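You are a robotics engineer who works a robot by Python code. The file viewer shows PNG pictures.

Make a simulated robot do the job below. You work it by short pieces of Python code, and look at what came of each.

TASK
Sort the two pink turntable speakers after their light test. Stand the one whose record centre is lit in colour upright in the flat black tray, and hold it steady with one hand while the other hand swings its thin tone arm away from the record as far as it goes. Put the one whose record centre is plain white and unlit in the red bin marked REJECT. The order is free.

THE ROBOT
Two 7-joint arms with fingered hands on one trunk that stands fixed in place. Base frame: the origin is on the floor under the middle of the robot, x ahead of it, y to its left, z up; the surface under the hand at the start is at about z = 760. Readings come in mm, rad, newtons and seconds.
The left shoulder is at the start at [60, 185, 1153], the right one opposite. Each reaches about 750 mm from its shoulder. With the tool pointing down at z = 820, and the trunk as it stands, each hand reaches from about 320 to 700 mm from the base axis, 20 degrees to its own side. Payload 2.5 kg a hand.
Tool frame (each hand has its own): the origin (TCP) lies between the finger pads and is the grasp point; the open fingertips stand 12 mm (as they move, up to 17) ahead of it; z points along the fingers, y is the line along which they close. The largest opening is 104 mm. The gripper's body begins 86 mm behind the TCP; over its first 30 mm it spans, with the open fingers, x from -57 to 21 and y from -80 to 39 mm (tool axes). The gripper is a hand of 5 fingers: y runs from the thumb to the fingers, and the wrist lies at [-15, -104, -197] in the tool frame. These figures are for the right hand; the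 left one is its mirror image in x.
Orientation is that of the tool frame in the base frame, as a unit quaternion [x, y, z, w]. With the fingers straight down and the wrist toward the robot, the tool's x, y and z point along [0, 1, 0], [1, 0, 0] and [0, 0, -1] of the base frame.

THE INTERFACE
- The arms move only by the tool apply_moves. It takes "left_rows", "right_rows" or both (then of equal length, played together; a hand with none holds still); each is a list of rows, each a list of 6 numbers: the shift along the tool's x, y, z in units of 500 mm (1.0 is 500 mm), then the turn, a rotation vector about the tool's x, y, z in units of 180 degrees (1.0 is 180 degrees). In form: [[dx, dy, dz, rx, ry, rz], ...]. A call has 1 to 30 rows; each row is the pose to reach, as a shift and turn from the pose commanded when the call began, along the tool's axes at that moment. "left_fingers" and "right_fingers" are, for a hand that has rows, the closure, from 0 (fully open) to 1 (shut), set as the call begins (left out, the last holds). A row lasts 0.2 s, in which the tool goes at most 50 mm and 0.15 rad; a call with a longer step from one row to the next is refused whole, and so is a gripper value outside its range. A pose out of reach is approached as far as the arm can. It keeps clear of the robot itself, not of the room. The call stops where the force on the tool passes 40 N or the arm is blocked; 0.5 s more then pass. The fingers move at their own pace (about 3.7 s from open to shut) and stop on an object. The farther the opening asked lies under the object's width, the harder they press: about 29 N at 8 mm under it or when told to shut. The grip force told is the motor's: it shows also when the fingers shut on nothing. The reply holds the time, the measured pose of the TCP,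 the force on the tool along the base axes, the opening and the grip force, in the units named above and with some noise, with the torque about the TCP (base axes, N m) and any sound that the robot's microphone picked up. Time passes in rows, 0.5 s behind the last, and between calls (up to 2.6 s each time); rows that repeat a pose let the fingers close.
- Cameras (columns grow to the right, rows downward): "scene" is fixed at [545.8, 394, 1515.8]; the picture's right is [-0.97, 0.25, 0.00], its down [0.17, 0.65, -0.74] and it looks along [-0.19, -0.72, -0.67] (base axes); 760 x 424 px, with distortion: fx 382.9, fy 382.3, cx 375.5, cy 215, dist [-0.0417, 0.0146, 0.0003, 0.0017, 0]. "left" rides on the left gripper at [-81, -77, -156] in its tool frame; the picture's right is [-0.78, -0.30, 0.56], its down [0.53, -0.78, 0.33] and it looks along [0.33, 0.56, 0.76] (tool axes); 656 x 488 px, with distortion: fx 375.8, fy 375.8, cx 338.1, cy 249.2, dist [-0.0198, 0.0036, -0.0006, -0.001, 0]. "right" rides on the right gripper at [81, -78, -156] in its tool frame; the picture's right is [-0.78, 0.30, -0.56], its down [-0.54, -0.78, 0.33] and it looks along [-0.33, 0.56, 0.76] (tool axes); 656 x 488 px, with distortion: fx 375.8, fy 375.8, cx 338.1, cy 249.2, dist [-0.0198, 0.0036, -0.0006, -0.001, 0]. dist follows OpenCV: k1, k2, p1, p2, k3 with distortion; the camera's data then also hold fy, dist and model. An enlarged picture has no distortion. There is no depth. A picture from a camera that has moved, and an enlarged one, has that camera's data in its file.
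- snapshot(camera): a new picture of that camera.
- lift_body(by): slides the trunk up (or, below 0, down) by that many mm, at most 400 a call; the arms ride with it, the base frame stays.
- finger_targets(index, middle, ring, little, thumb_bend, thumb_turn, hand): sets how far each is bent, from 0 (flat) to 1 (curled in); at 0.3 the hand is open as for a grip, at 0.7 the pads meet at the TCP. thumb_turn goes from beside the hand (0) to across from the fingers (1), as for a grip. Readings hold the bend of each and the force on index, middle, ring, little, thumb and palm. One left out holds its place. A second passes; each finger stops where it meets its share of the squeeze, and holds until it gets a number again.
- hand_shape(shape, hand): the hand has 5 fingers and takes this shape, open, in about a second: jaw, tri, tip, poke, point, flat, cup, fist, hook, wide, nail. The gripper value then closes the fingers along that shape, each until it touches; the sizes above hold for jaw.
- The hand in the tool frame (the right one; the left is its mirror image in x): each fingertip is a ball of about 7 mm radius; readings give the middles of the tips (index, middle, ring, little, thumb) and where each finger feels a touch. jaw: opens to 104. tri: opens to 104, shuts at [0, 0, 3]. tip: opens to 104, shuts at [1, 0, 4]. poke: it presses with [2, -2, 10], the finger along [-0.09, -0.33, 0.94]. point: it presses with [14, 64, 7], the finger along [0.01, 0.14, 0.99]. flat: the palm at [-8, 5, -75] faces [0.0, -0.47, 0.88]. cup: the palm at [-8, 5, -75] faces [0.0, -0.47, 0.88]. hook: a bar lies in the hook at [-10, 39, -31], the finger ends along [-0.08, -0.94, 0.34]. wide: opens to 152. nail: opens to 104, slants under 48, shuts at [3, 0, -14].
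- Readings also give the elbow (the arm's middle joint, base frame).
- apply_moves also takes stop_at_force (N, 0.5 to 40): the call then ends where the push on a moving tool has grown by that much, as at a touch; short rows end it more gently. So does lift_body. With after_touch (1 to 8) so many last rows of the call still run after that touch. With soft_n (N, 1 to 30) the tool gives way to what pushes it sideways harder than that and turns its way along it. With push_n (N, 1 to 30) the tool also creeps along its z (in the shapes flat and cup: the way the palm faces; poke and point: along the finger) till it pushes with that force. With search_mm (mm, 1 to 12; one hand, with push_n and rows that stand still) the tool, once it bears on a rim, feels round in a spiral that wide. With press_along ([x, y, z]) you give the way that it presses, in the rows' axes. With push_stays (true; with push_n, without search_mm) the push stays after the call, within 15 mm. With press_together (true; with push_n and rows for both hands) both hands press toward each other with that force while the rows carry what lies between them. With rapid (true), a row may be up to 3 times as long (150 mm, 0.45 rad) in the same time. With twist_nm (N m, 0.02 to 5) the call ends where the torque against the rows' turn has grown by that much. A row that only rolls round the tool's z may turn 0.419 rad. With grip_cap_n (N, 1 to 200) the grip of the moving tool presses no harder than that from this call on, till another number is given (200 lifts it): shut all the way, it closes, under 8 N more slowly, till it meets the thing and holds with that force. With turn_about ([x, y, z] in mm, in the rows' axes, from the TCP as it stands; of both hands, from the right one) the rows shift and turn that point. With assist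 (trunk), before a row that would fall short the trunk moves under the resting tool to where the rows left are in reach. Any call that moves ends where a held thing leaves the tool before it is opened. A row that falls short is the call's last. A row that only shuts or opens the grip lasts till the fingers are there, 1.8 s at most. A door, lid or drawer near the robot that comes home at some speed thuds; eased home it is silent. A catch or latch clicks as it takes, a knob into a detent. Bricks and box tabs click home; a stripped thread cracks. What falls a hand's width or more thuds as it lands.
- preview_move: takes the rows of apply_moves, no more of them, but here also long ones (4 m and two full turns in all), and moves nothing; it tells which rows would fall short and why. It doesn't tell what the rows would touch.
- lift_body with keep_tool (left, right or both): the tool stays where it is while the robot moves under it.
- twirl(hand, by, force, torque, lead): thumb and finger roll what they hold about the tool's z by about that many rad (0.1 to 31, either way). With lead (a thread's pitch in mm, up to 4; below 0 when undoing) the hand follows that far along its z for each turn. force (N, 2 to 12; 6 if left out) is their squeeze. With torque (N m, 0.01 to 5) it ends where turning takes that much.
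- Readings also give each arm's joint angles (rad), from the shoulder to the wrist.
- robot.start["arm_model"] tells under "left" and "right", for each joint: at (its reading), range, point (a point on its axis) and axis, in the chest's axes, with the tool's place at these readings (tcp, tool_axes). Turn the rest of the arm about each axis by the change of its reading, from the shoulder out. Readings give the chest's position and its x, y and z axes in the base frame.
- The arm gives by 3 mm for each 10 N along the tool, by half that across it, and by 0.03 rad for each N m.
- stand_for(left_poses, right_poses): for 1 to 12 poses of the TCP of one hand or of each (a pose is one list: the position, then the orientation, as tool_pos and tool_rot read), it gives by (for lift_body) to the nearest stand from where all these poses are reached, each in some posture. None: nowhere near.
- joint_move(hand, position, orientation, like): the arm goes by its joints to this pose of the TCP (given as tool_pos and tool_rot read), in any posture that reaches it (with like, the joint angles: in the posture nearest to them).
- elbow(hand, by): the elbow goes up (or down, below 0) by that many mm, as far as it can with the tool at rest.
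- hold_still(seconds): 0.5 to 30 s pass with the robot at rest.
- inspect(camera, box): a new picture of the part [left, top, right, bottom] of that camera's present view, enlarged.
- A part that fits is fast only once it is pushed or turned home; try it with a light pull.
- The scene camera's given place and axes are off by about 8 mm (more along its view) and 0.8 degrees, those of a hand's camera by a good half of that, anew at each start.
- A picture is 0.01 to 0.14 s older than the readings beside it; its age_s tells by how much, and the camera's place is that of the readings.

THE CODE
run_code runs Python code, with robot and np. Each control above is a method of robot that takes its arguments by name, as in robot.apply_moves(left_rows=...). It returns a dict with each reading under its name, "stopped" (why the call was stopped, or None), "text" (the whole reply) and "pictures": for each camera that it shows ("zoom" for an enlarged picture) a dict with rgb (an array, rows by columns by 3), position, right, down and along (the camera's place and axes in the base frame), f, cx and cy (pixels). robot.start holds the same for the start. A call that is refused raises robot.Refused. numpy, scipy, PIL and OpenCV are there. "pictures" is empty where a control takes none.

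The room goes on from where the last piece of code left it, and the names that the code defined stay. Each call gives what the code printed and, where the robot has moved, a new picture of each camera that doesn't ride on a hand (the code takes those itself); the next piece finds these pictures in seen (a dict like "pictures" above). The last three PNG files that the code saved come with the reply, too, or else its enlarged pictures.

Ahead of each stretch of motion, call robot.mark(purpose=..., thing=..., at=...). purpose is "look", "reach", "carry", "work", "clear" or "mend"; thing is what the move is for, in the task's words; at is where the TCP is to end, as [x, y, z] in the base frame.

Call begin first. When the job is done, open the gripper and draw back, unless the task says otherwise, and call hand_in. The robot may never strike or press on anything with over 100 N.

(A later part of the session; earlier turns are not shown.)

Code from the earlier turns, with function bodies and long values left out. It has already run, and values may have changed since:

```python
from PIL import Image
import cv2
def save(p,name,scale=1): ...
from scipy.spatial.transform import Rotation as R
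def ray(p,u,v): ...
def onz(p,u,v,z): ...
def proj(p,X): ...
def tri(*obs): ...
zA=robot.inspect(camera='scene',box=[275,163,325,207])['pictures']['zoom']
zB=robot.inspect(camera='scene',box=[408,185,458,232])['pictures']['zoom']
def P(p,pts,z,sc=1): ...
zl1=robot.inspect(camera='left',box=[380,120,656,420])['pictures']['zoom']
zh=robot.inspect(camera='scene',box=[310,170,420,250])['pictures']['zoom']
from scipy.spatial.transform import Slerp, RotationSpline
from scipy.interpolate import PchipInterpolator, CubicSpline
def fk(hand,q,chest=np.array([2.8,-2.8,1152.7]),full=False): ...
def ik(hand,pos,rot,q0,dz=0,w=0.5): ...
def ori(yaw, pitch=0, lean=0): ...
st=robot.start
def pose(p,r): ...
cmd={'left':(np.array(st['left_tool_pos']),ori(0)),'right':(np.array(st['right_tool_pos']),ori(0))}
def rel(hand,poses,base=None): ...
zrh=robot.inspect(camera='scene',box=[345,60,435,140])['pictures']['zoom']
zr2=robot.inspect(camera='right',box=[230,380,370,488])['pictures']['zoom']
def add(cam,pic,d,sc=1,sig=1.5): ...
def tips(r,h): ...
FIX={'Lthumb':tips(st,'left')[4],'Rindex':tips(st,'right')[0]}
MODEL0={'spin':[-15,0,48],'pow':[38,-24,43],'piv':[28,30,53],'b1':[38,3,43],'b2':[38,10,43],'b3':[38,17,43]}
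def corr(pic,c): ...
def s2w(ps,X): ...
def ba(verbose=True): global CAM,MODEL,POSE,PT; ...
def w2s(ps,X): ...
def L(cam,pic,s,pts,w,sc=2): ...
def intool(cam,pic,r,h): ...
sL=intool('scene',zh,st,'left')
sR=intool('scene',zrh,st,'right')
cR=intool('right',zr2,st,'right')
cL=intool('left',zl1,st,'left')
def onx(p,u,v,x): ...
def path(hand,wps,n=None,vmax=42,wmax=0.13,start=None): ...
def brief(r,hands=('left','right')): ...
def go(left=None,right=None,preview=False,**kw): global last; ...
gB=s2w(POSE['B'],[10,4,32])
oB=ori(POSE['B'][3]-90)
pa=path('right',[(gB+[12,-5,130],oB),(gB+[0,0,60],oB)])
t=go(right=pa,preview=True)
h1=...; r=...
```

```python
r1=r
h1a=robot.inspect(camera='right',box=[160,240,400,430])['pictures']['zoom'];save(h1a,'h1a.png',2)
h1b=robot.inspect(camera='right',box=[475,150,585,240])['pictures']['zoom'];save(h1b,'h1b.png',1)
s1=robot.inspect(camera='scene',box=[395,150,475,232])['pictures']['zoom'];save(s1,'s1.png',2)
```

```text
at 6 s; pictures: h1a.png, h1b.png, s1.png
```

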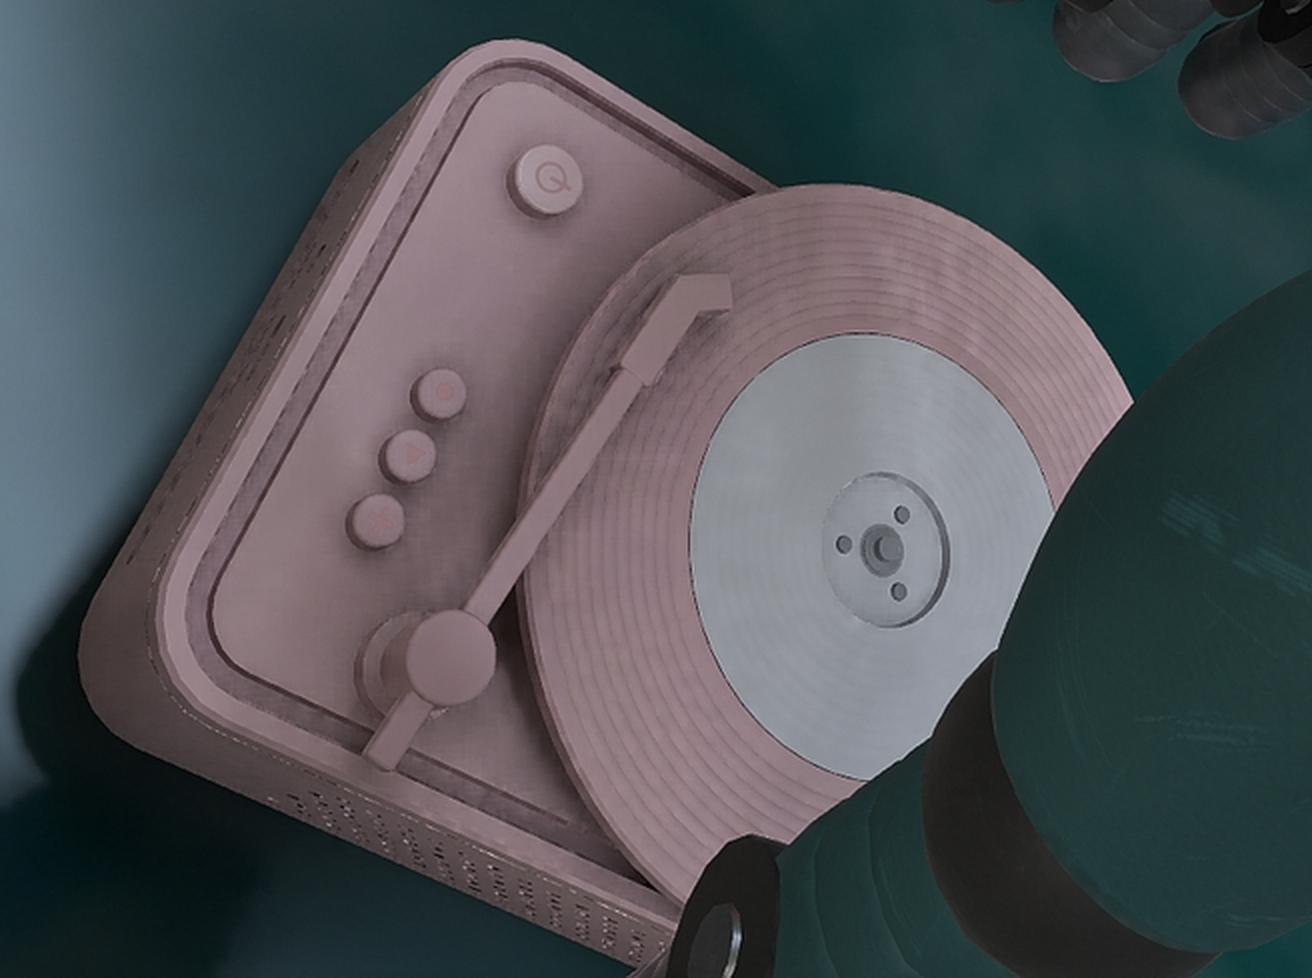

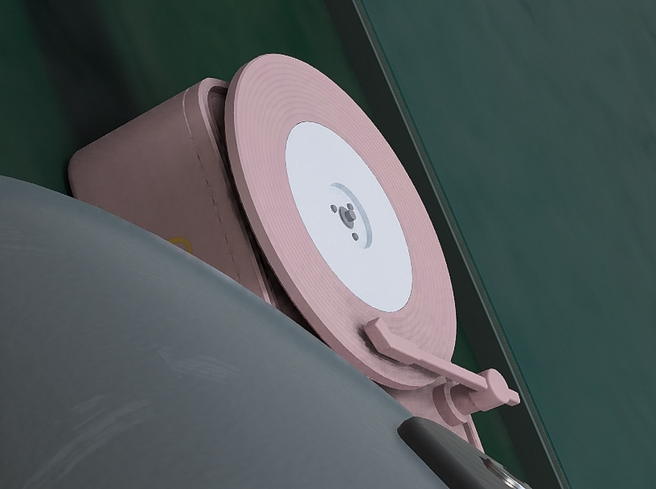

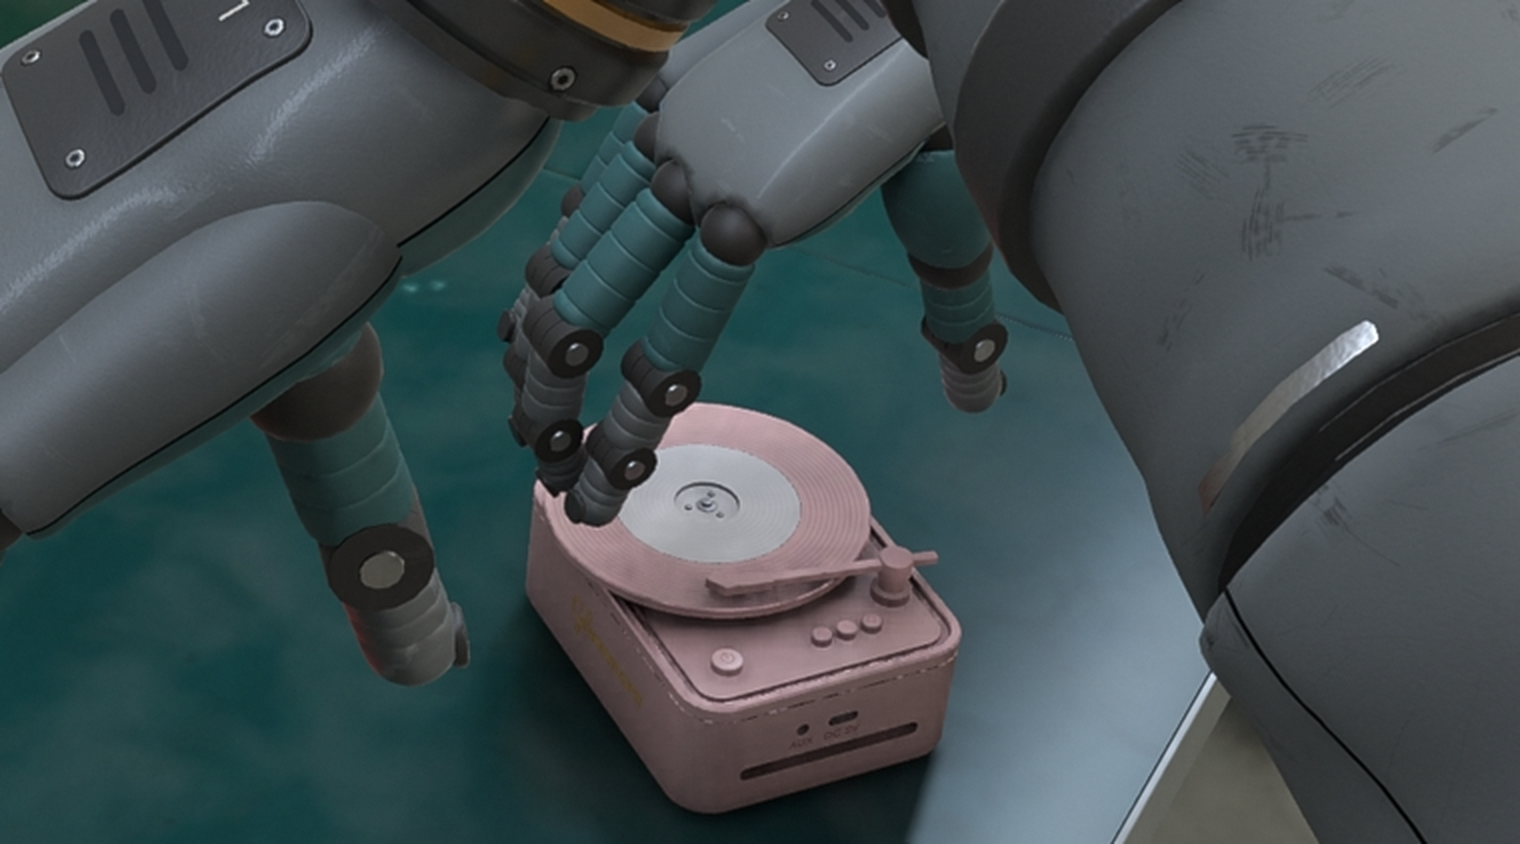

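```python
add('right',h1a,{'B.spin':(889,549),'B.pow':(550,179),'B.piv':(451,657),'B.b1':(442,392),'B.b2':(411,454),'B.b3':(379,520)},2)
add('right',h1b,{'A.spin':(352,215),'A.piv':(497,386)},1)
add('right',h1,{'stain':(622,262),'stainTip':(642,291),'trayC1':(573,237),'trayC2':(133,168),'binC1':(877,124),'binC2':(655,45)},2,1)
add('scene',s1,{'Rthumb1':(971,384),'Rindex1':(596,501)},2,2)
FIX['Rthumb1']=tips(r1,'right')[4];FIX['Rindex1']=tips(r1,'right')[0]
# head corners (top face): outer elbow, end outer, end inner
MODEL0.update({'he':[25,-15,53],'ho':[21,-19,53],'hi':[17,-15,53]})
add('right',h1a,{'B.he':(682,275),'B.ho':(729,273),'B.hi':(733,307)},2)
add('scene',zB,{'B.he':(735,395),'B.ho':(702,378),'B.hi':(722,366)},2)
ba(2)
BOX=dict(u0=-54.5,u1=58,v0=-39,v1=47,h=40,rc=11,rr=45.5,hr=48)
def outline(b=None):
    b=b or BOX;pts=[]
    for cx,cy,a in ((b['u1']-b['rc'],b['v1']-b['rc'],0),(b['u0']+b['rc'],b['v1']-b['rc'],90),(b['u0']+b['rc'],b['v0']+b['rc'],180),(b['u1']-b['rc'],b['v0']+b['rc'],270)):
        for t in np.radians(np.linspace(a,a+90,8)): pts.append([cx+b['rc']*np.cos(t),cy+b['rc']*np.sin(t)])
    pts=np.array(pts);t=np.linspace(0,2*np.pi,80)
    return [np.c_[pts,np.full(len(pts),b.get('z0',0))],np.c_[pts,np.full(len(pts),b['h'])],np.c_[-15+b['rr']*np.cos(t),b['rr']*np.sin(t),np.full(80,b['hr'])]]
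def overlay(cam,pic,ps,name,sc=2,extra=[]):
    q=corr(pic,CAM[cam]);im=cv2.resize(pic['rgb'],None,fx=sc,fy=sc,interpolation=cv2.INTER_CUBIC)
    for c in outline():
        cv2.polylines(im,[np.round((proj(q,s2w(ps,c))+.5)*sc-.5).astype(np.int32)],True,(0,255,0),1,cv2.LINE_AA)
    for X in list(s2w(ps,np.array(list(MODEL.values()))))+list(extra):
        u=np.round((proj(q,X)[0]+.5)*sc-.5).astype(int);cv2.circle(im,tuple(map(int,u)),3,(255,255,0),-1)
    Image.fromarray(im).save(name)
overlay('right',h1a,POSE['B'],'o1.png');overlay('scene',zB,POSE['B'],'o2.png');overlay('right',h1b,POSE['A'],'o3.png')
```

```text
cost 19.6008533562062 310
cscene [ 6.719 -1.592  8.236  0.006  0.004 -0.002] +- [2.345 2.351 3.707 0.003 0.002 0.003]
cleft [-1.329  0.725 -0.011 -0.001 -0.002  0.003] +- [2.288 1.975 3.045 0.004 0.004 0.004]
cright [ 2.061 -0.769  1.021  0.004  0.007  0.006] +- [1.032 1.837 1.271 0.004 0.003 0.003]
pbinC1 [ 507.489 -365.943  828.232] +- [1.917 2.014 1.519]
pbinC2 [ 396.745 -259.399  828.262] +- [1.642 1.818 1.499]
pbinC3 [583.214 -70.888 828.267] +- [1.853 2.253 1.565]
pbinC4 [ 694.424 -181.287  828.291] +- [2.202 2.545 1.574]
plab1 [ 519.071 -130.828  820.496] +- [1.767 2.424 3.239]
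plab2 [ 519.81  -130.889  787.727] +- [1.802 2.505 3.478]
plab3 [ 455.878 -194.5    789.048] +- [1.662 2.796 4.021]
plab4 [ 455.679 -194.204  817.193] +- [1.617 2.735 3.815]
pstain [ 360.005 -308.798  760.085] +- [1.427 1.734 1.046]
pstainTip [ 354.469 -324.044  759.985] +- [1.411 1.721 1.103]
ptrayC1 [ 329.066 -286.112  778.368] +- [1.388 1.671 1.538]
ptrayC2 [ 220.01  -177.85   778.361] +- [1.362 1.719 1.557]
ptrayC3 [463.077  64.66  778.195] +- [1.806 2.346 1.611]
ptrayC4 [571.321 -45.544 778.397] +- [1.932 2.357 1.607]
mspin [-15.     -0.     49.293] +- [0.1   0.1   1.045]
mpow [ 40.599 -21.855  43.421] +- [0.672 1.449 1.088]
mpiv [30.617 34.202 54.357] +- [0.93  1.21  1.106]
mb1 [40.733  6.952 43.273] +- [0.49  1.455 1.112]
mb2 [40.798 14.635 43.155] +- [0.542 1.454 1.119]
mb3 [40.733 22.359 43.092] +- [0.562 1.447 1.127]
mhe [ 23.922 -15.225  53.248] +- [0.639 1.071 1.157]
mho [ 18.799 -18.367  53.596] +- [0.694 0.955 1.153]
mhi [ 17.163 -14.454  54.066] +- [0.636 0.919 1.169]
sA [ 521.245 -592.38   752.009 -141.095] +- [1.627 2.301 1.892 1.478]
sB [ 165.546 -379.291  760.179   96.788] +- [1.004 1.484 1.08  1.47 ]
res right binC2 [2.042 2.534]
at 6 s; pictures: o1.png, o2.png, o3.png
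```

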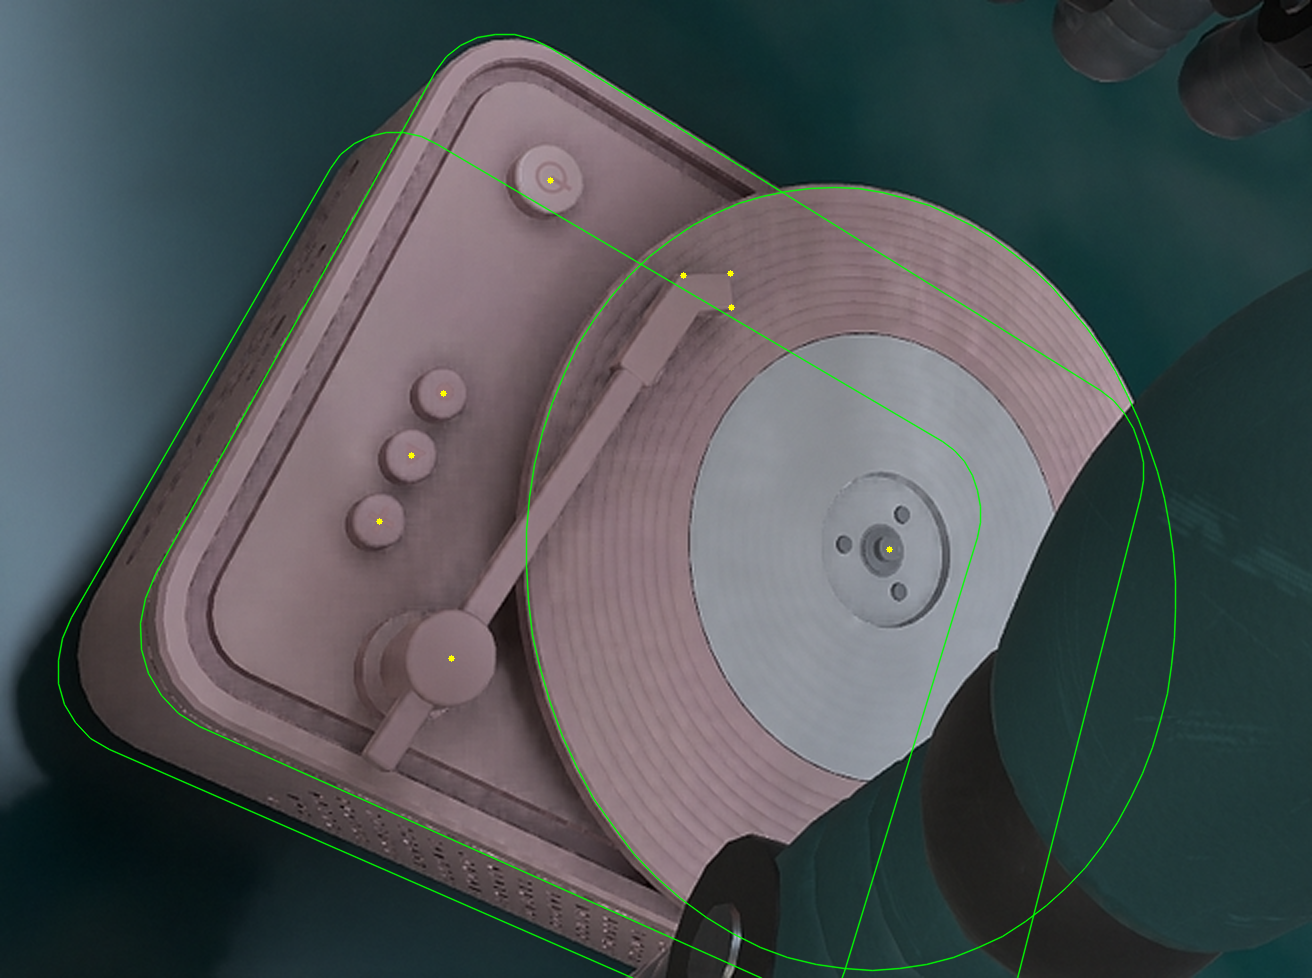

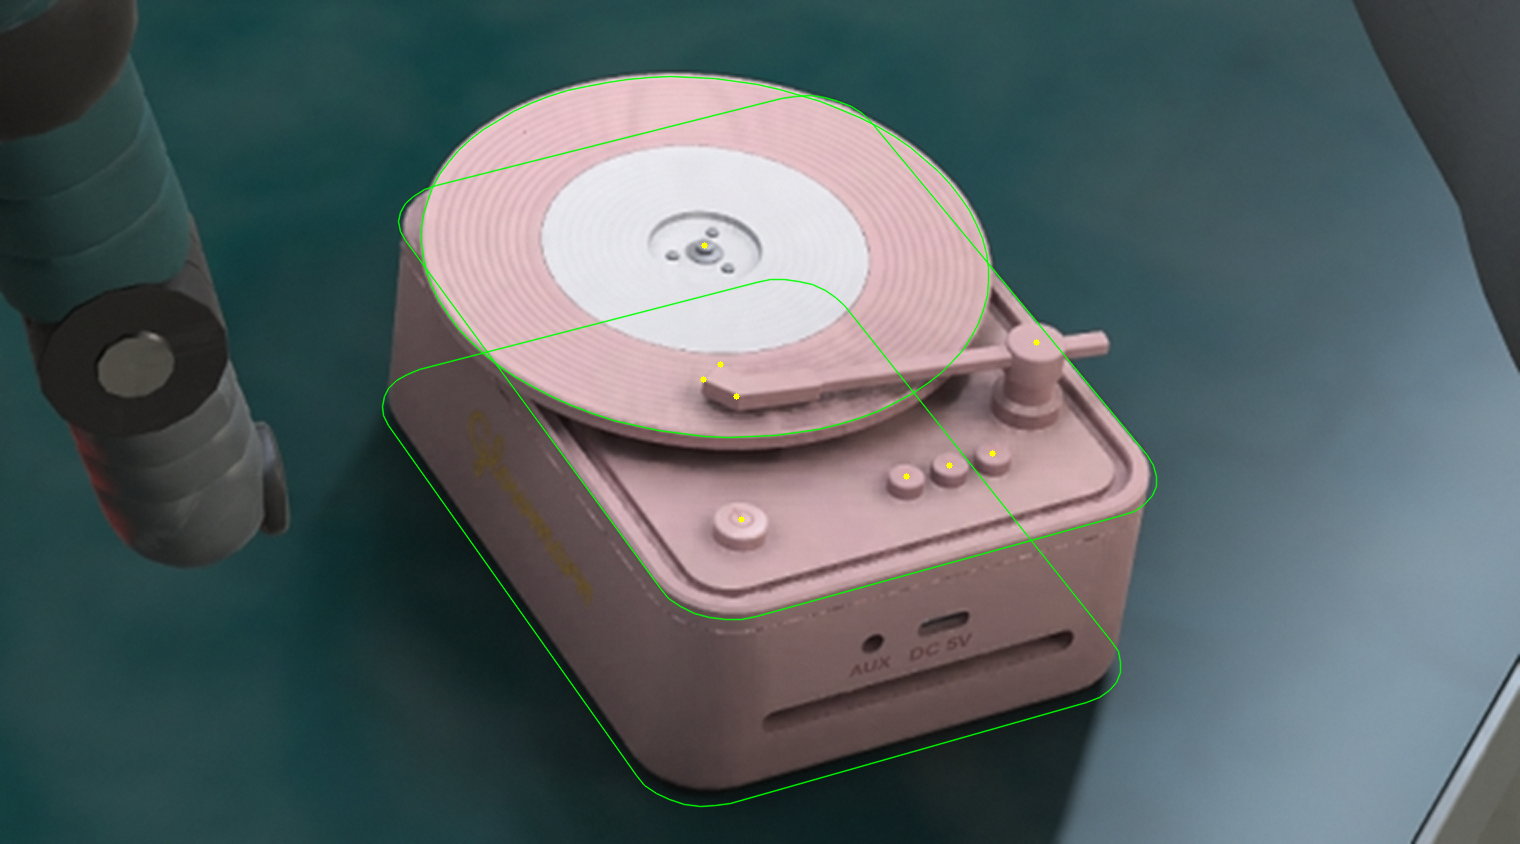

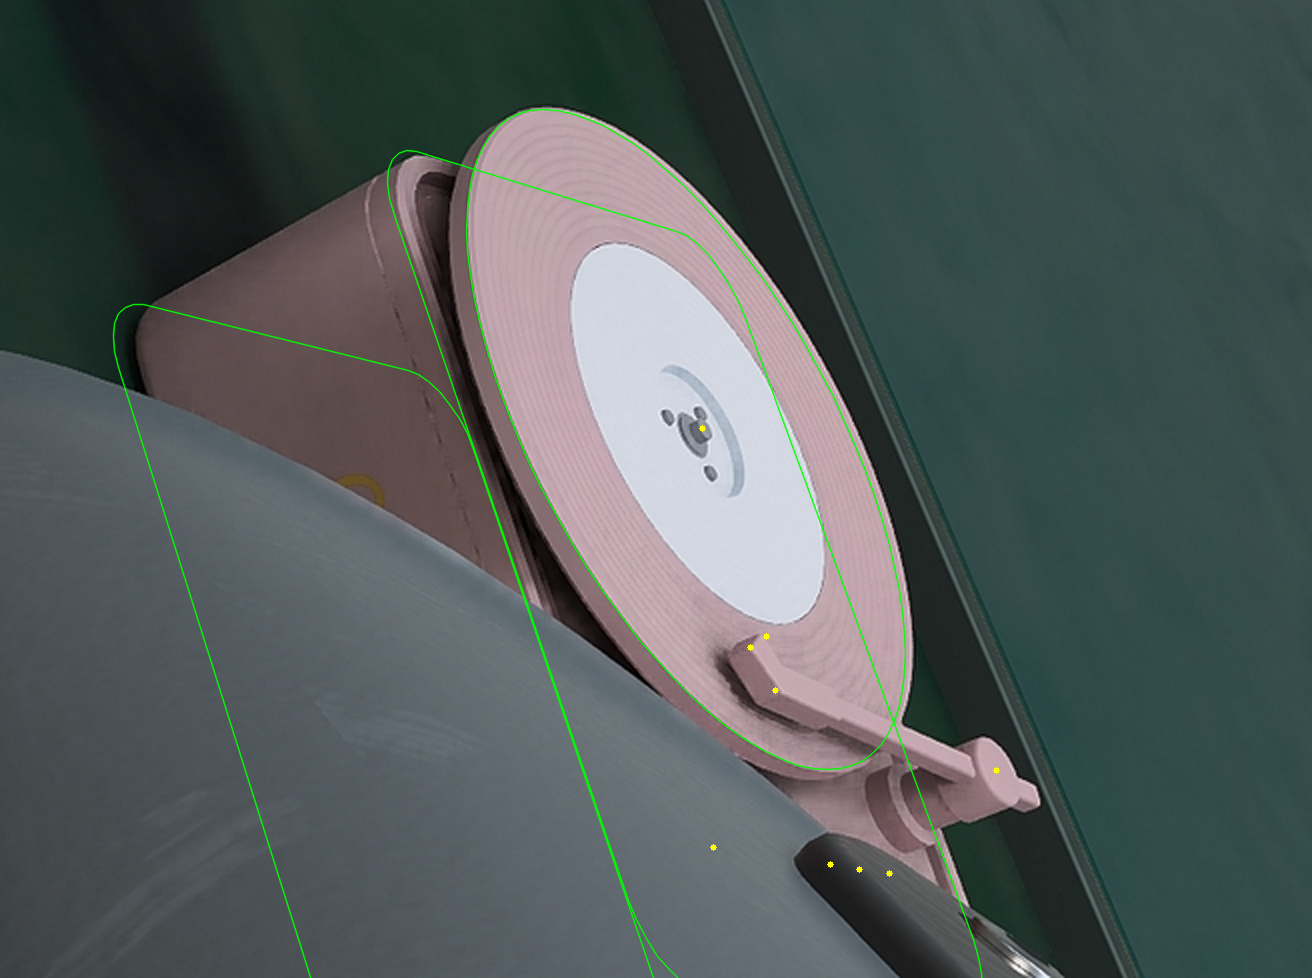

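```python
BOX.update(u0=-53.5,u1=57,v0=-38.5,v1=46,h=40.5,rc=12,rr=46,hr=48.4,z0=1.5)
gB=s2w(POSE['B'],[11,3.2,31]);oB=ori(POSE['B'][3]-90)
off=np.array(r1['right_tool_pos'])-cmd['right'][0];print(off)
robot.mark(purpose='reach',thing='pink turntable speaker with the plain white centre',at=list(map(float,gB)))
r=go(right=path('right',[(gB-off,oB)],n=6))
if not r['stopped'] and abs(r['right_ft_force'][2])<3:
    r=go(right=[cmd['right']],right_fingers=0.3,grip_cap_n=18)
print(r['text'][r['text'].find('right_tool_pos'):])
h2=robot.snapshot(camera='right')['pictures']['right'];save(h2,'h2.png',2)
s2=robot.inspect(camera='scene',box=[395,160,475,232])['pictures']['zoom'];save(s2,'s2.png',2)
```

```text
[0.931 0.895 0.052]
t 7.9 stopped None chest [2.8, -1.0, 1152.2] []
  right [158.0, -369.8, 790.0] rot err [-0.   0.3 -0.1] F [0.2, -0.3, -0.6] T [0.0, -0.01, 0.01] gap 103.8 grip 0.1 [0.0, 0.1, 0.0, 0.0, 0.1, 0.0] q [-0.717, 0.01, 1.105, 2.234, 1.157, -1.405, -0.897] elbow [-111.5, -206.7, 942.7]
t 9.2 stopped None chest [2.8, -1.2, 1152.1] []
  right [158.0, -369.9, 790.1] rot err [-0.   0.3 -0.1] F [-0.2, -0.4, 0.1] T [0.0, -0.05, -0.01] gap 82.2 grip 18.3 [9.3, 3.5, 3.7, 0.0, 17.1, 0.0] q [-0.719, 0.012, 1.105, 2.236, 1.157, -1.407, -0.897] elbow [-111.5, -206.7, 942.7]
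right_tool_pos: [158.0, -369.9, 790.1]
right_tool_rot: [0.665, 0.747, -0.002, -0.002]
right_ft_force: [-0.2, -0.4, 0.1]
right_mean force: [0.09, 0.15, 0.09]
right_ft_torque: [0.0, -0.05, -0.01]
right_finger_gap: 82.2
right_finger_force: 18.3
right_shape: jaw
right_bend: [0.39, 0.38, 0.39, 0.34, 0.4, 0.98]
right_finger forces: [9.3, 3.5, 3.7, 0.0, 17.1, 0.0]
right_fingertips: [[5.6, 48.1, 4.6], [-11.5, 48.6, 3.5], [-27.4, 47.7, 0.1], [-42.9, 54.7, -16.5], [1.1, -47.3, 2.8]]
right_touch: [[6.1, 42.1, 3.5], [-10.7, 43.0, 3.4], [-27.6, 46.8, -8.9], -, [0.6, -42.0, 0.4]]
right_joint angles: [-0.719, 0.012, 1.105, 2.236, 1.157, -1.407, -0.897]
right_elbow: [-111.5, -206.7, 942.7]
right joints allow a turn about the tool's z of: [0.349, -3.665]
trunk travel left (down, up): [-708.0, 142.0]
chest position: [2.8, -1.2, 1152.1]
chest axes: [[1.0, 0.0, -0.0018], [0.0, 1.0, 0.0014], [0.0018, -0.0014, 1.0]]
at 9 s; pictures: scene, h2.png, s2.png
```

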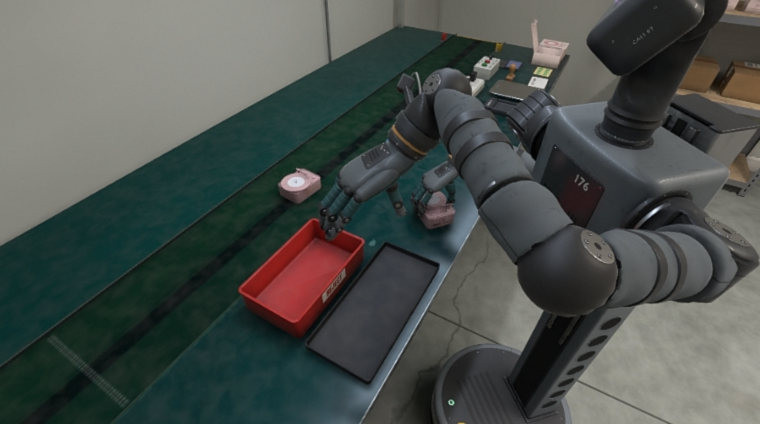

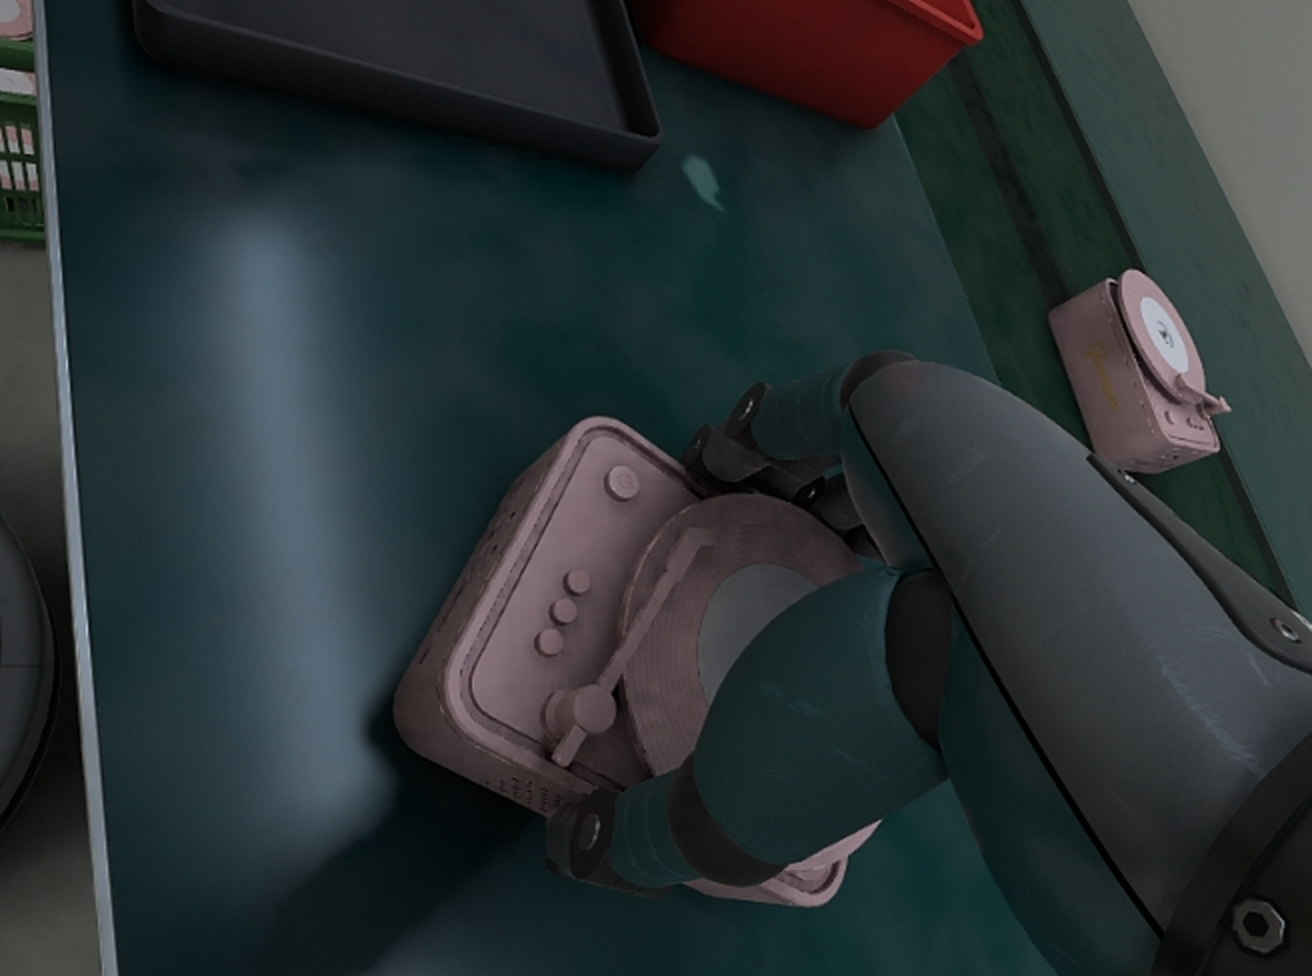

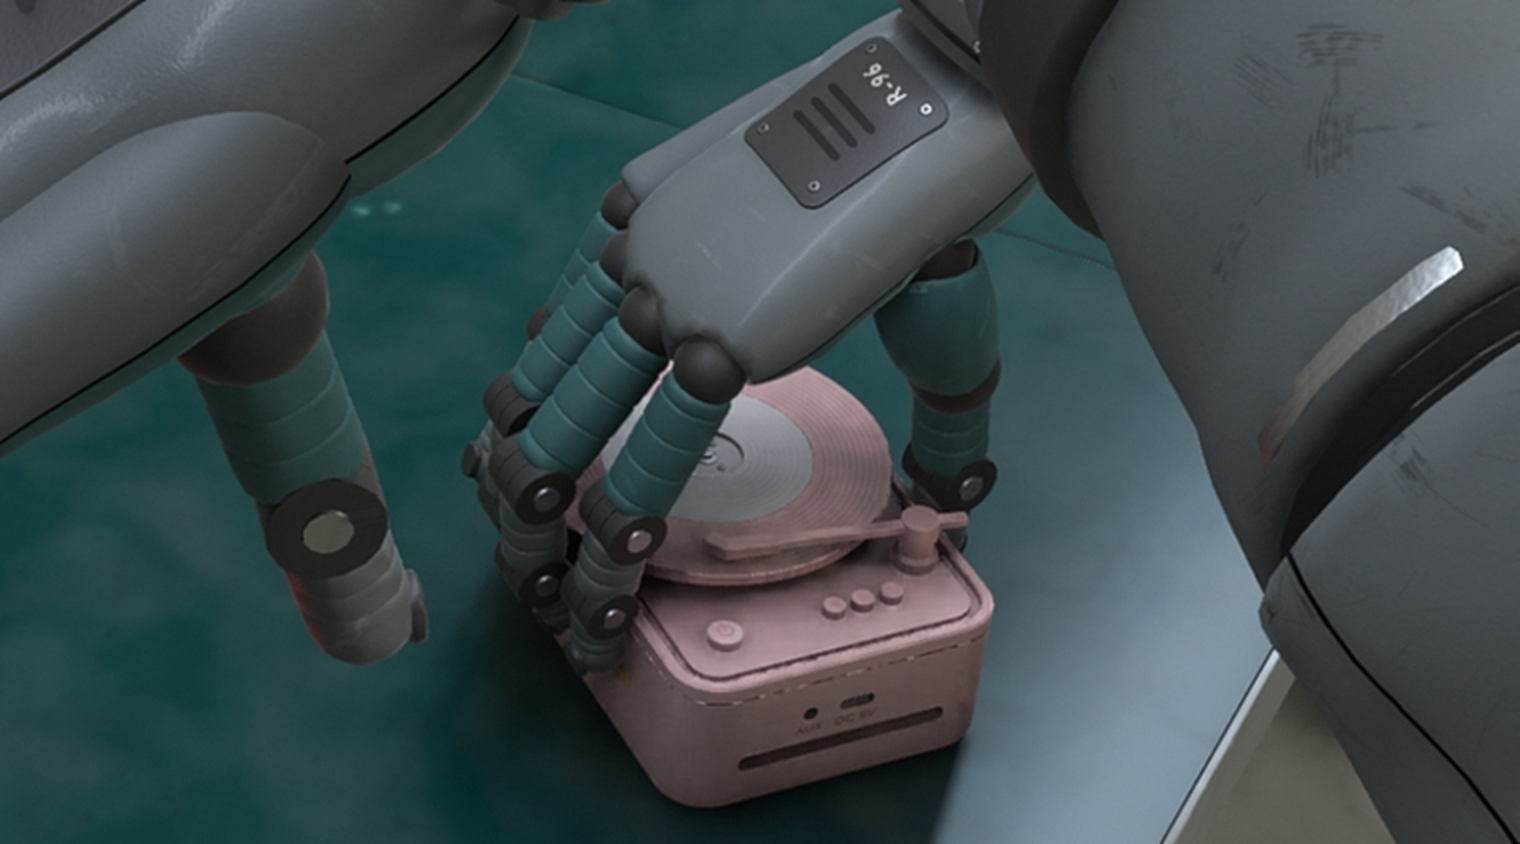

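```python
r2=r
h2a=robot.inspect(camera='right',box=[190,200,440,460])['pictures']['zoom']
h2b=robot.inspect(camera='right',box=[515,125,625,245])['pictures']['zoom']
p0=cmd['right'][0];tB=np.array([518.5,-228.5,793.]);oT=ori(45.3)
pa=path('right',[(p0+[3,1,40],oB),(p0+[90,36,100],ori(15)),(tB+[-70,-28,100],ori(42)),(tB+[0,0,72],oT)])
print(len(pa));t=go(right=pa,preview=True)
if 'every row' in t:
    robot.mark(purpose='carry',thing='pink turntable speaker with the plain white centre, to the red REJECT bin',at=list(map(float,tB)))
    r=go(right=pa);print(r['right_touch'])
    h3=robot.snapshot(camera='right')['pictures']['right'];save(h3,'h3.png',2)
    s3=robot.inspect(camera='scene',box=[225,170,415,345])['pictures']['zoom'];save(s3,'s3.png',2)
    save(h2b,'h2b.png',2)
```

```text
14
every row is in reach
right fingertips at the last pose, as now bent (base frame): [[546.0, -189.0, 861.0], [558.0, -201.0, 861.0], [571.0, -213.0, 865.0], [585.0, -219.0, 882.0], [483.0, -260.0, 862.0]]
t 12.5 stopped None chest [4.8, -1.3, 1153.1] []
  right [519.3, -228.1, 866.6] rot err [-0.   0.3 -0.1] F [-0.4, 0.3, -2.6] T [0.03, 0.04, -0.03] gap 81.1 grip 18.1 [9.3, 4.0, 4.4, 0.0, 17.6, 0.0] q [0.639, 0.581, -0.23, 1.442, 1.04, -1.445, -0.607] elbow [211.4, -329.4, 979.1]
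[[6.6, 42.5, 3.6], [-10.7, 43.2, 3.9], [-27.9, 46.9, -10.9], None, [-0.2, -42.2, 1.6]]
at 13 s; pictures: scene, h3.png, s3.png, h2b.png
```

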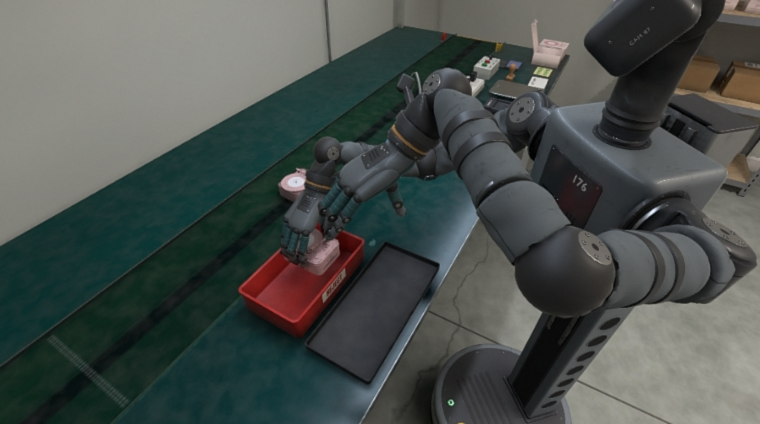

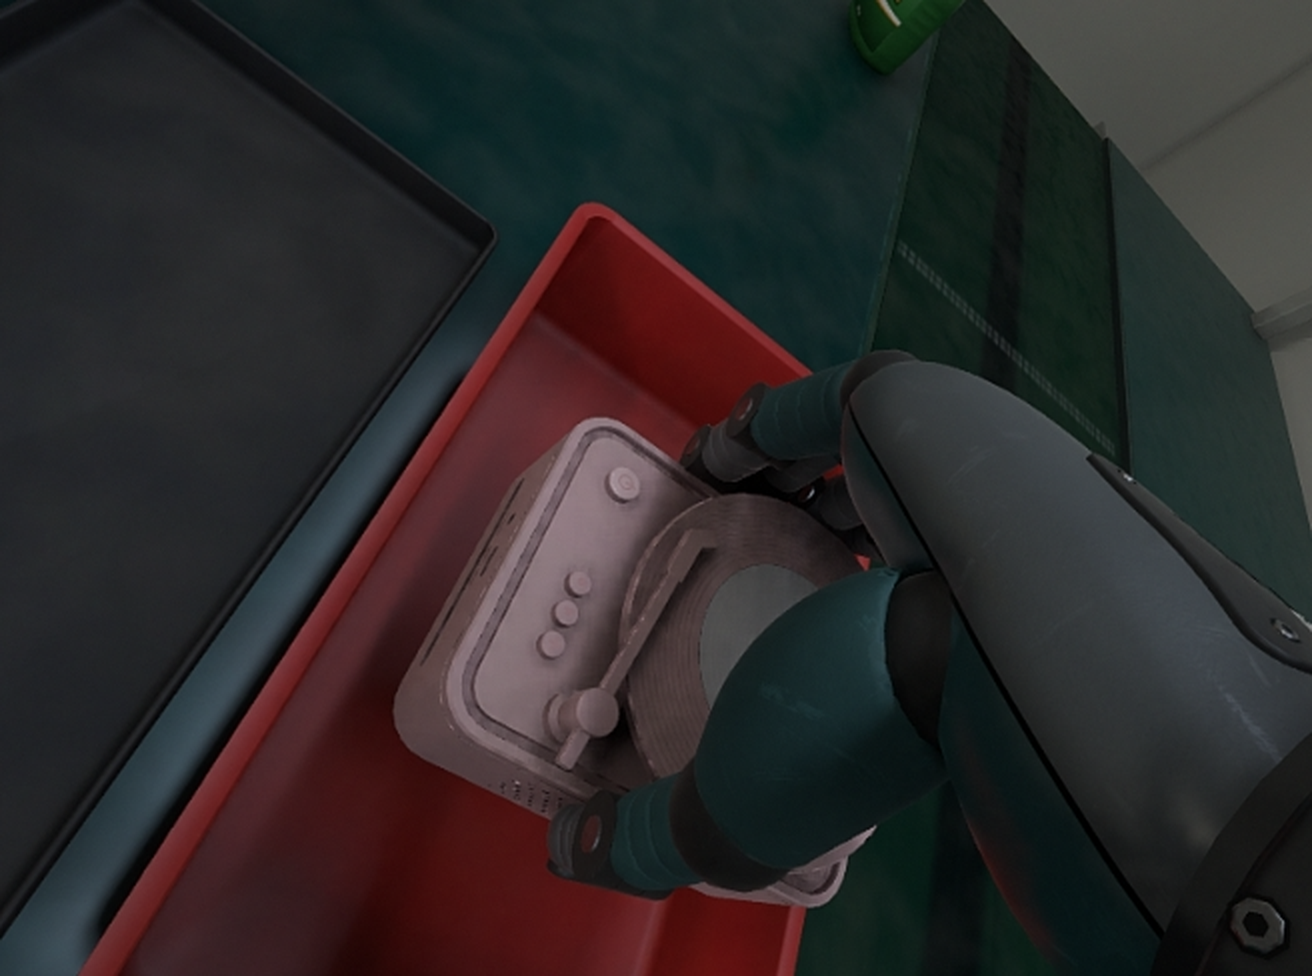

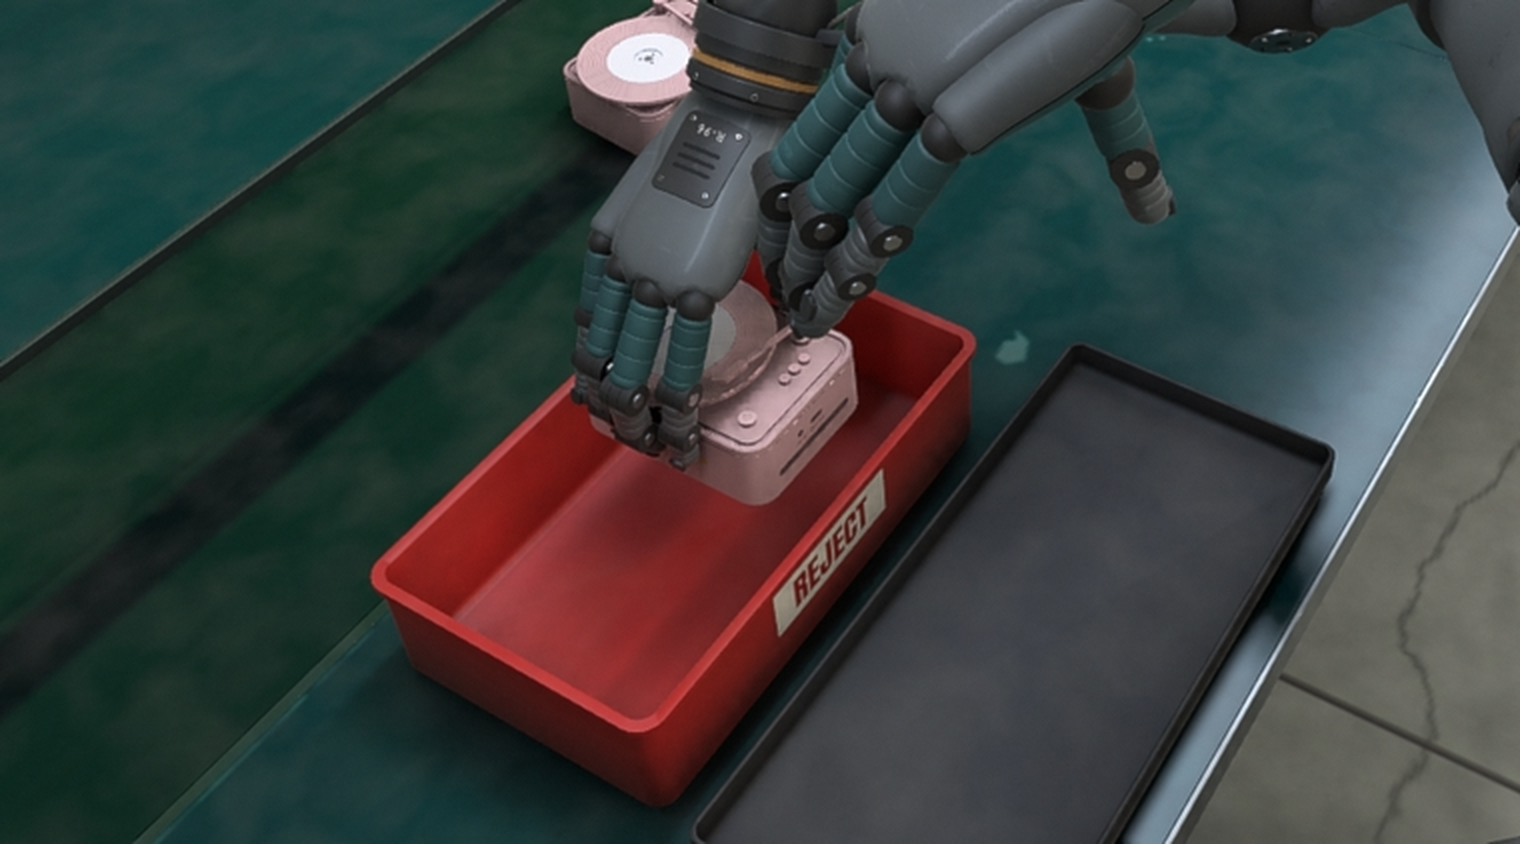

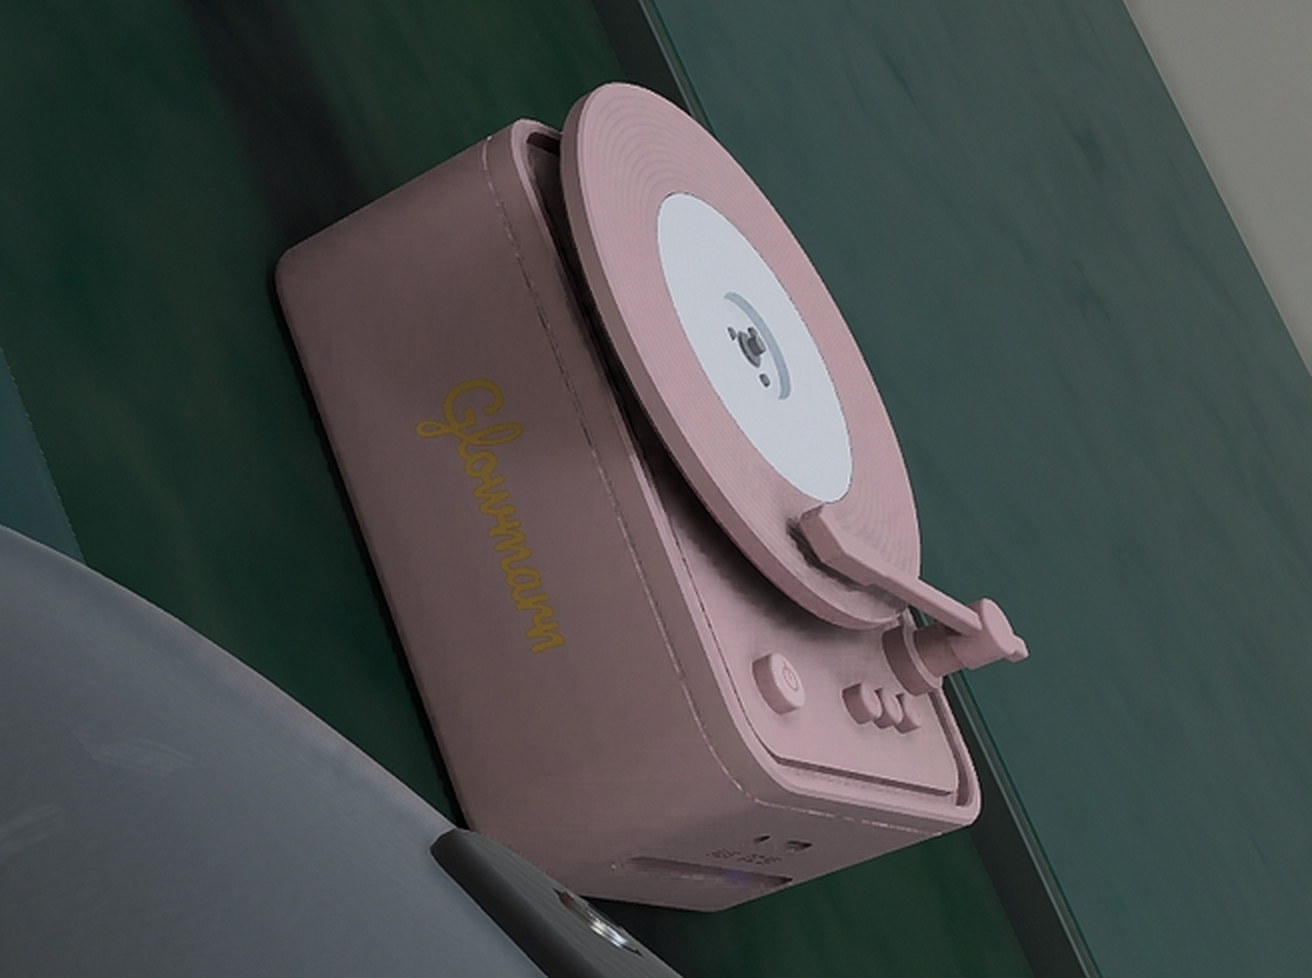

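```python
add('right',h2b,{'A.spin':(761,343),'A.piv':(999,627),'A.pow':(789,679),'A.b1':(872,702),'A.b2':(892,707),'A.b3':(911,711)},2)
add('right',h3,{'trayC4':(493,235),'binC3':(592,209)},2,1)
ba(1)
r=go(right=path('right',[(tB+[0,0,8],oT)],n=5))
if not r['stopped'] and r['right_ft_force'][2]<-1:
    r=go(right=[(tB+[0,0,8-2.5*k],oT) for k in range(1,7)],stop_at_force=2.5)
print(r['text'][:200]);print(r['right_touch'])
```

```text
cost 22.804253810815236 350
cscene [ 7.397 -0.715  8.705  0.007  0.004 -0.003] +- [2.283 2.313 2.973 0.002 0.002 0.003]
cleft [-1.658  1.339  0.458 -0.002 -0.002  0.002] +- [2.204 1.972 3.03  0.004 0.004 0.004]
cright [2.661 0.765 1.166 0.005 0.006 0.006] +- [0.939 1.7   1.129 0.004 0.003 0.003]
mspin [-15.     -0.     49.193] +- [0.1   0.1   1.025]
mpow [ 40.513 -22.083  43.196] +- [0.617 1.337 1.068]
mpiv [30.751 34.075 54.16 ] +- [0.85  1.122 1.073]
mb1 [40.83   6.769 43.075] +- [0.436 1.356 1.078]
mb2 [40.901 14.453 42.953] +- [0.488 1.346 1.082]
mb3 [40.83  22.176 42.843] +- [0.515 1.333 1.086]
mhe [ 23.858 -15.364  53.025] +- [0.61  0.998 1.147]
mho [ 18.72  -18.488  53.369] +- [0.66  0.893 1.143]
mhi [ 17.097 -14.563  53.839] +- [0.61  0.86  1.161]
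sA [ 521.222 -592.919  751.64  -140.898] +- [1.492 2.102 1.742 1.349]
sB [ 165.04  -380.07   760.038   97.064] +- [0.959 1.358 1.061 1.357]
res right binC2 [1.922 2.397]
t 14.0 stopped None chest [4.8, -1.3, 1153.1] []
  right [517.3, -226.6, 800.5] rot err [ 0.1  0.2 -0.1] F [0.1, -0.5, -2.4] T [0.04, 0.01, -0.03] gap 81.1 grip 18.3 [9.4, 4.0, 4.5, 0.1, 17.6, 0.0] q [0.545, 0.539, -0.246, 1.33, 1.019, -1.286, -0.724] elbow [198.5, -319.6, 961.4]
t 15.4 stopped stopped in row 5 (right hand): the force on the tool changed by as much as was asked; the commanded pose now lies on the row's line, as far along as the tool got chest [4.7, -1.2, 1153.1] []
  right [517.5, -227.3, 794.1] rot err [0. 0. 0.] F [-0.3, 0.0, -0.7] T [-0.1, 0.01, -0.02] gap 82.7 grip 18.4 [8.7, 3.3, 3.5, 2.3, 17.4, 0.0] q [0.543, 0.534, -0.25, 1.316, 1.016, -1.272, -0.737] elbow [199.0, -317.7, 961.2]
time: 15.4
left_tool_pos: [438.4, -46.7, 1104.6]
left_tool_rot: [0.707, 0.707, -0.001, -0.002]
left_ft_force: [0.1, -0.6, 0.1]
left_ft_torque: [-0.02, -0.02, -0.01]
left_finger_gap: 103.8
left_finger_
[[6.0, 42.9, 3.6], [-10.8, 43.3, 3.7], [-28.2, 46.9, -9.8], [-42.4, 45.9, -17.0], [1.0, -43.8, -0.8]]
at 15 s; pictures: scene
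```

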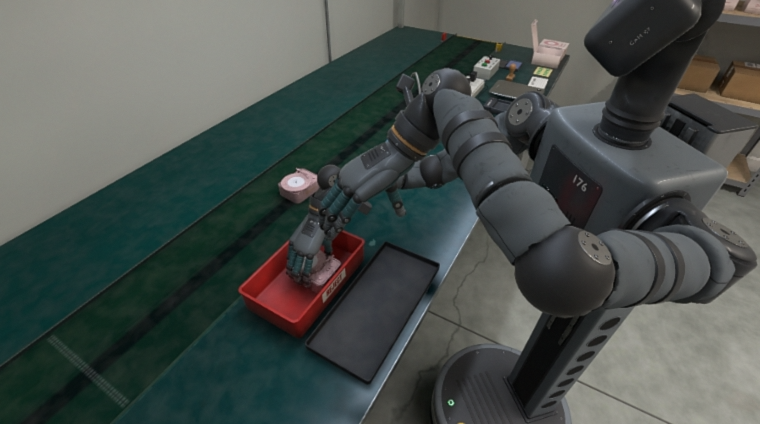

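```python
robot.mark(purpose='clear',thing='pink turntable speaker in the red REJECT bin',at=list(map(float,cmd['right'][0]+[0,0,80])))
r=go(right=[cmd['right']],right_fingers=0)
gA=s2w(POSE['A'],[14,3.5,30]);print(gA)
p0=cmd['right'][0]
for pitch in (0,3,5,7,9):
    oA=ori(POSE['A'][3]+90,pitch)
    pa=path('right',[(p0+[0,0,60],oT),(p0+[-3,-60,105],ori(25)),(gA+[-5,25,100],oA),(gA+[0,0,60],oA),(gA,oA)])
    print(pitch,len(pa));t=go(right=pa,preview=True)
s4=robot.inspect(camera='scene',box=[260,215,370,305])['pictures']['zoom'];save(s4,'s4.png',2)
```

```text
t 16.9 stopped None chest [4.4, -1.1, 1153.1] []
  right [517.1, -227.3, 795.9] rot err [ 0.1 -0.   0. ] F [0.1, 1.0, -0.6] T [-0.01, 0.01, -0.02] gap 98.6 grip 0.1 [0.0, 0.1, 0.0, 0.1, 0.0, 0.0] q [0.539, 0.536, -0.246, 1.318, 1.019, -1.274, -0.737] elbow [196.7, -315.9, 961.2]
[ 512.565 -604.465  781.641]
0 20
right hand would fall short: row 18, 19, 20 (row 18: the arm is stretched; short by 19.0 mm and 0.0 rad; the last pose is in reach with the trunk moved by -50.0 mm; with assist the robot looks for a place from which the rows are in reach)
right fingertips at the last pose, as now bent (base frame): [[554.0, -646.0, 778.0], [542.0, -657.0, 777.0], [528.0, -668.0, 781.0], [516.0, -676.0, 800.0], [476.0, -559.0, 779.0]]
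3 20
right hand would fall short: row 19, 20 (row 19: the arm is stretched; short by 6.0 mm and 0.0 rad; the last pose is in reach with the trunk moved by -50.0 mm; with assist the robot looks for a place from which the rows are in reach)
right fingertips at the last pose, as now bent (base frame): [[554.0, -646.0, 781.0], [542.0, -657.0, 780.0], [528.0, -668.0, 784.0], [515.0, -675.0, 803.0], [476.0, -559.0, 776.0]]
5 20
every row is in reach
right fingertips at the last pose, as now bent (base frame): [[554.0, -646.0, 783.0], [542.0, -657.0, 782.0], [528.0, -668.0, 786.0], [514.0, -675.0, 805.0], [476.0, -559.0, 774.0]]
7 20
every row is in reach
right fingertips at the last pose, as now bent (base frame): [[554.0, -646.0, 785.0], [542.0, -657.0, 784.0], [528.0, -668.0, 788.0], [514.0, -674.0, 807.0], [476.0, -560.0, 772.0]]
9 20
every row is in reach
right fingertips at the last pose, as now bent (base frame): [[554.0, -646.0, 787.0], [542.0, -657.0, 786.0], [528.0, -668.0, 790.0], [513.0, -673.0, 809.0], [476.0, -560.0, 770.0]]
at 17 s; pictures: scene, s4.png
```

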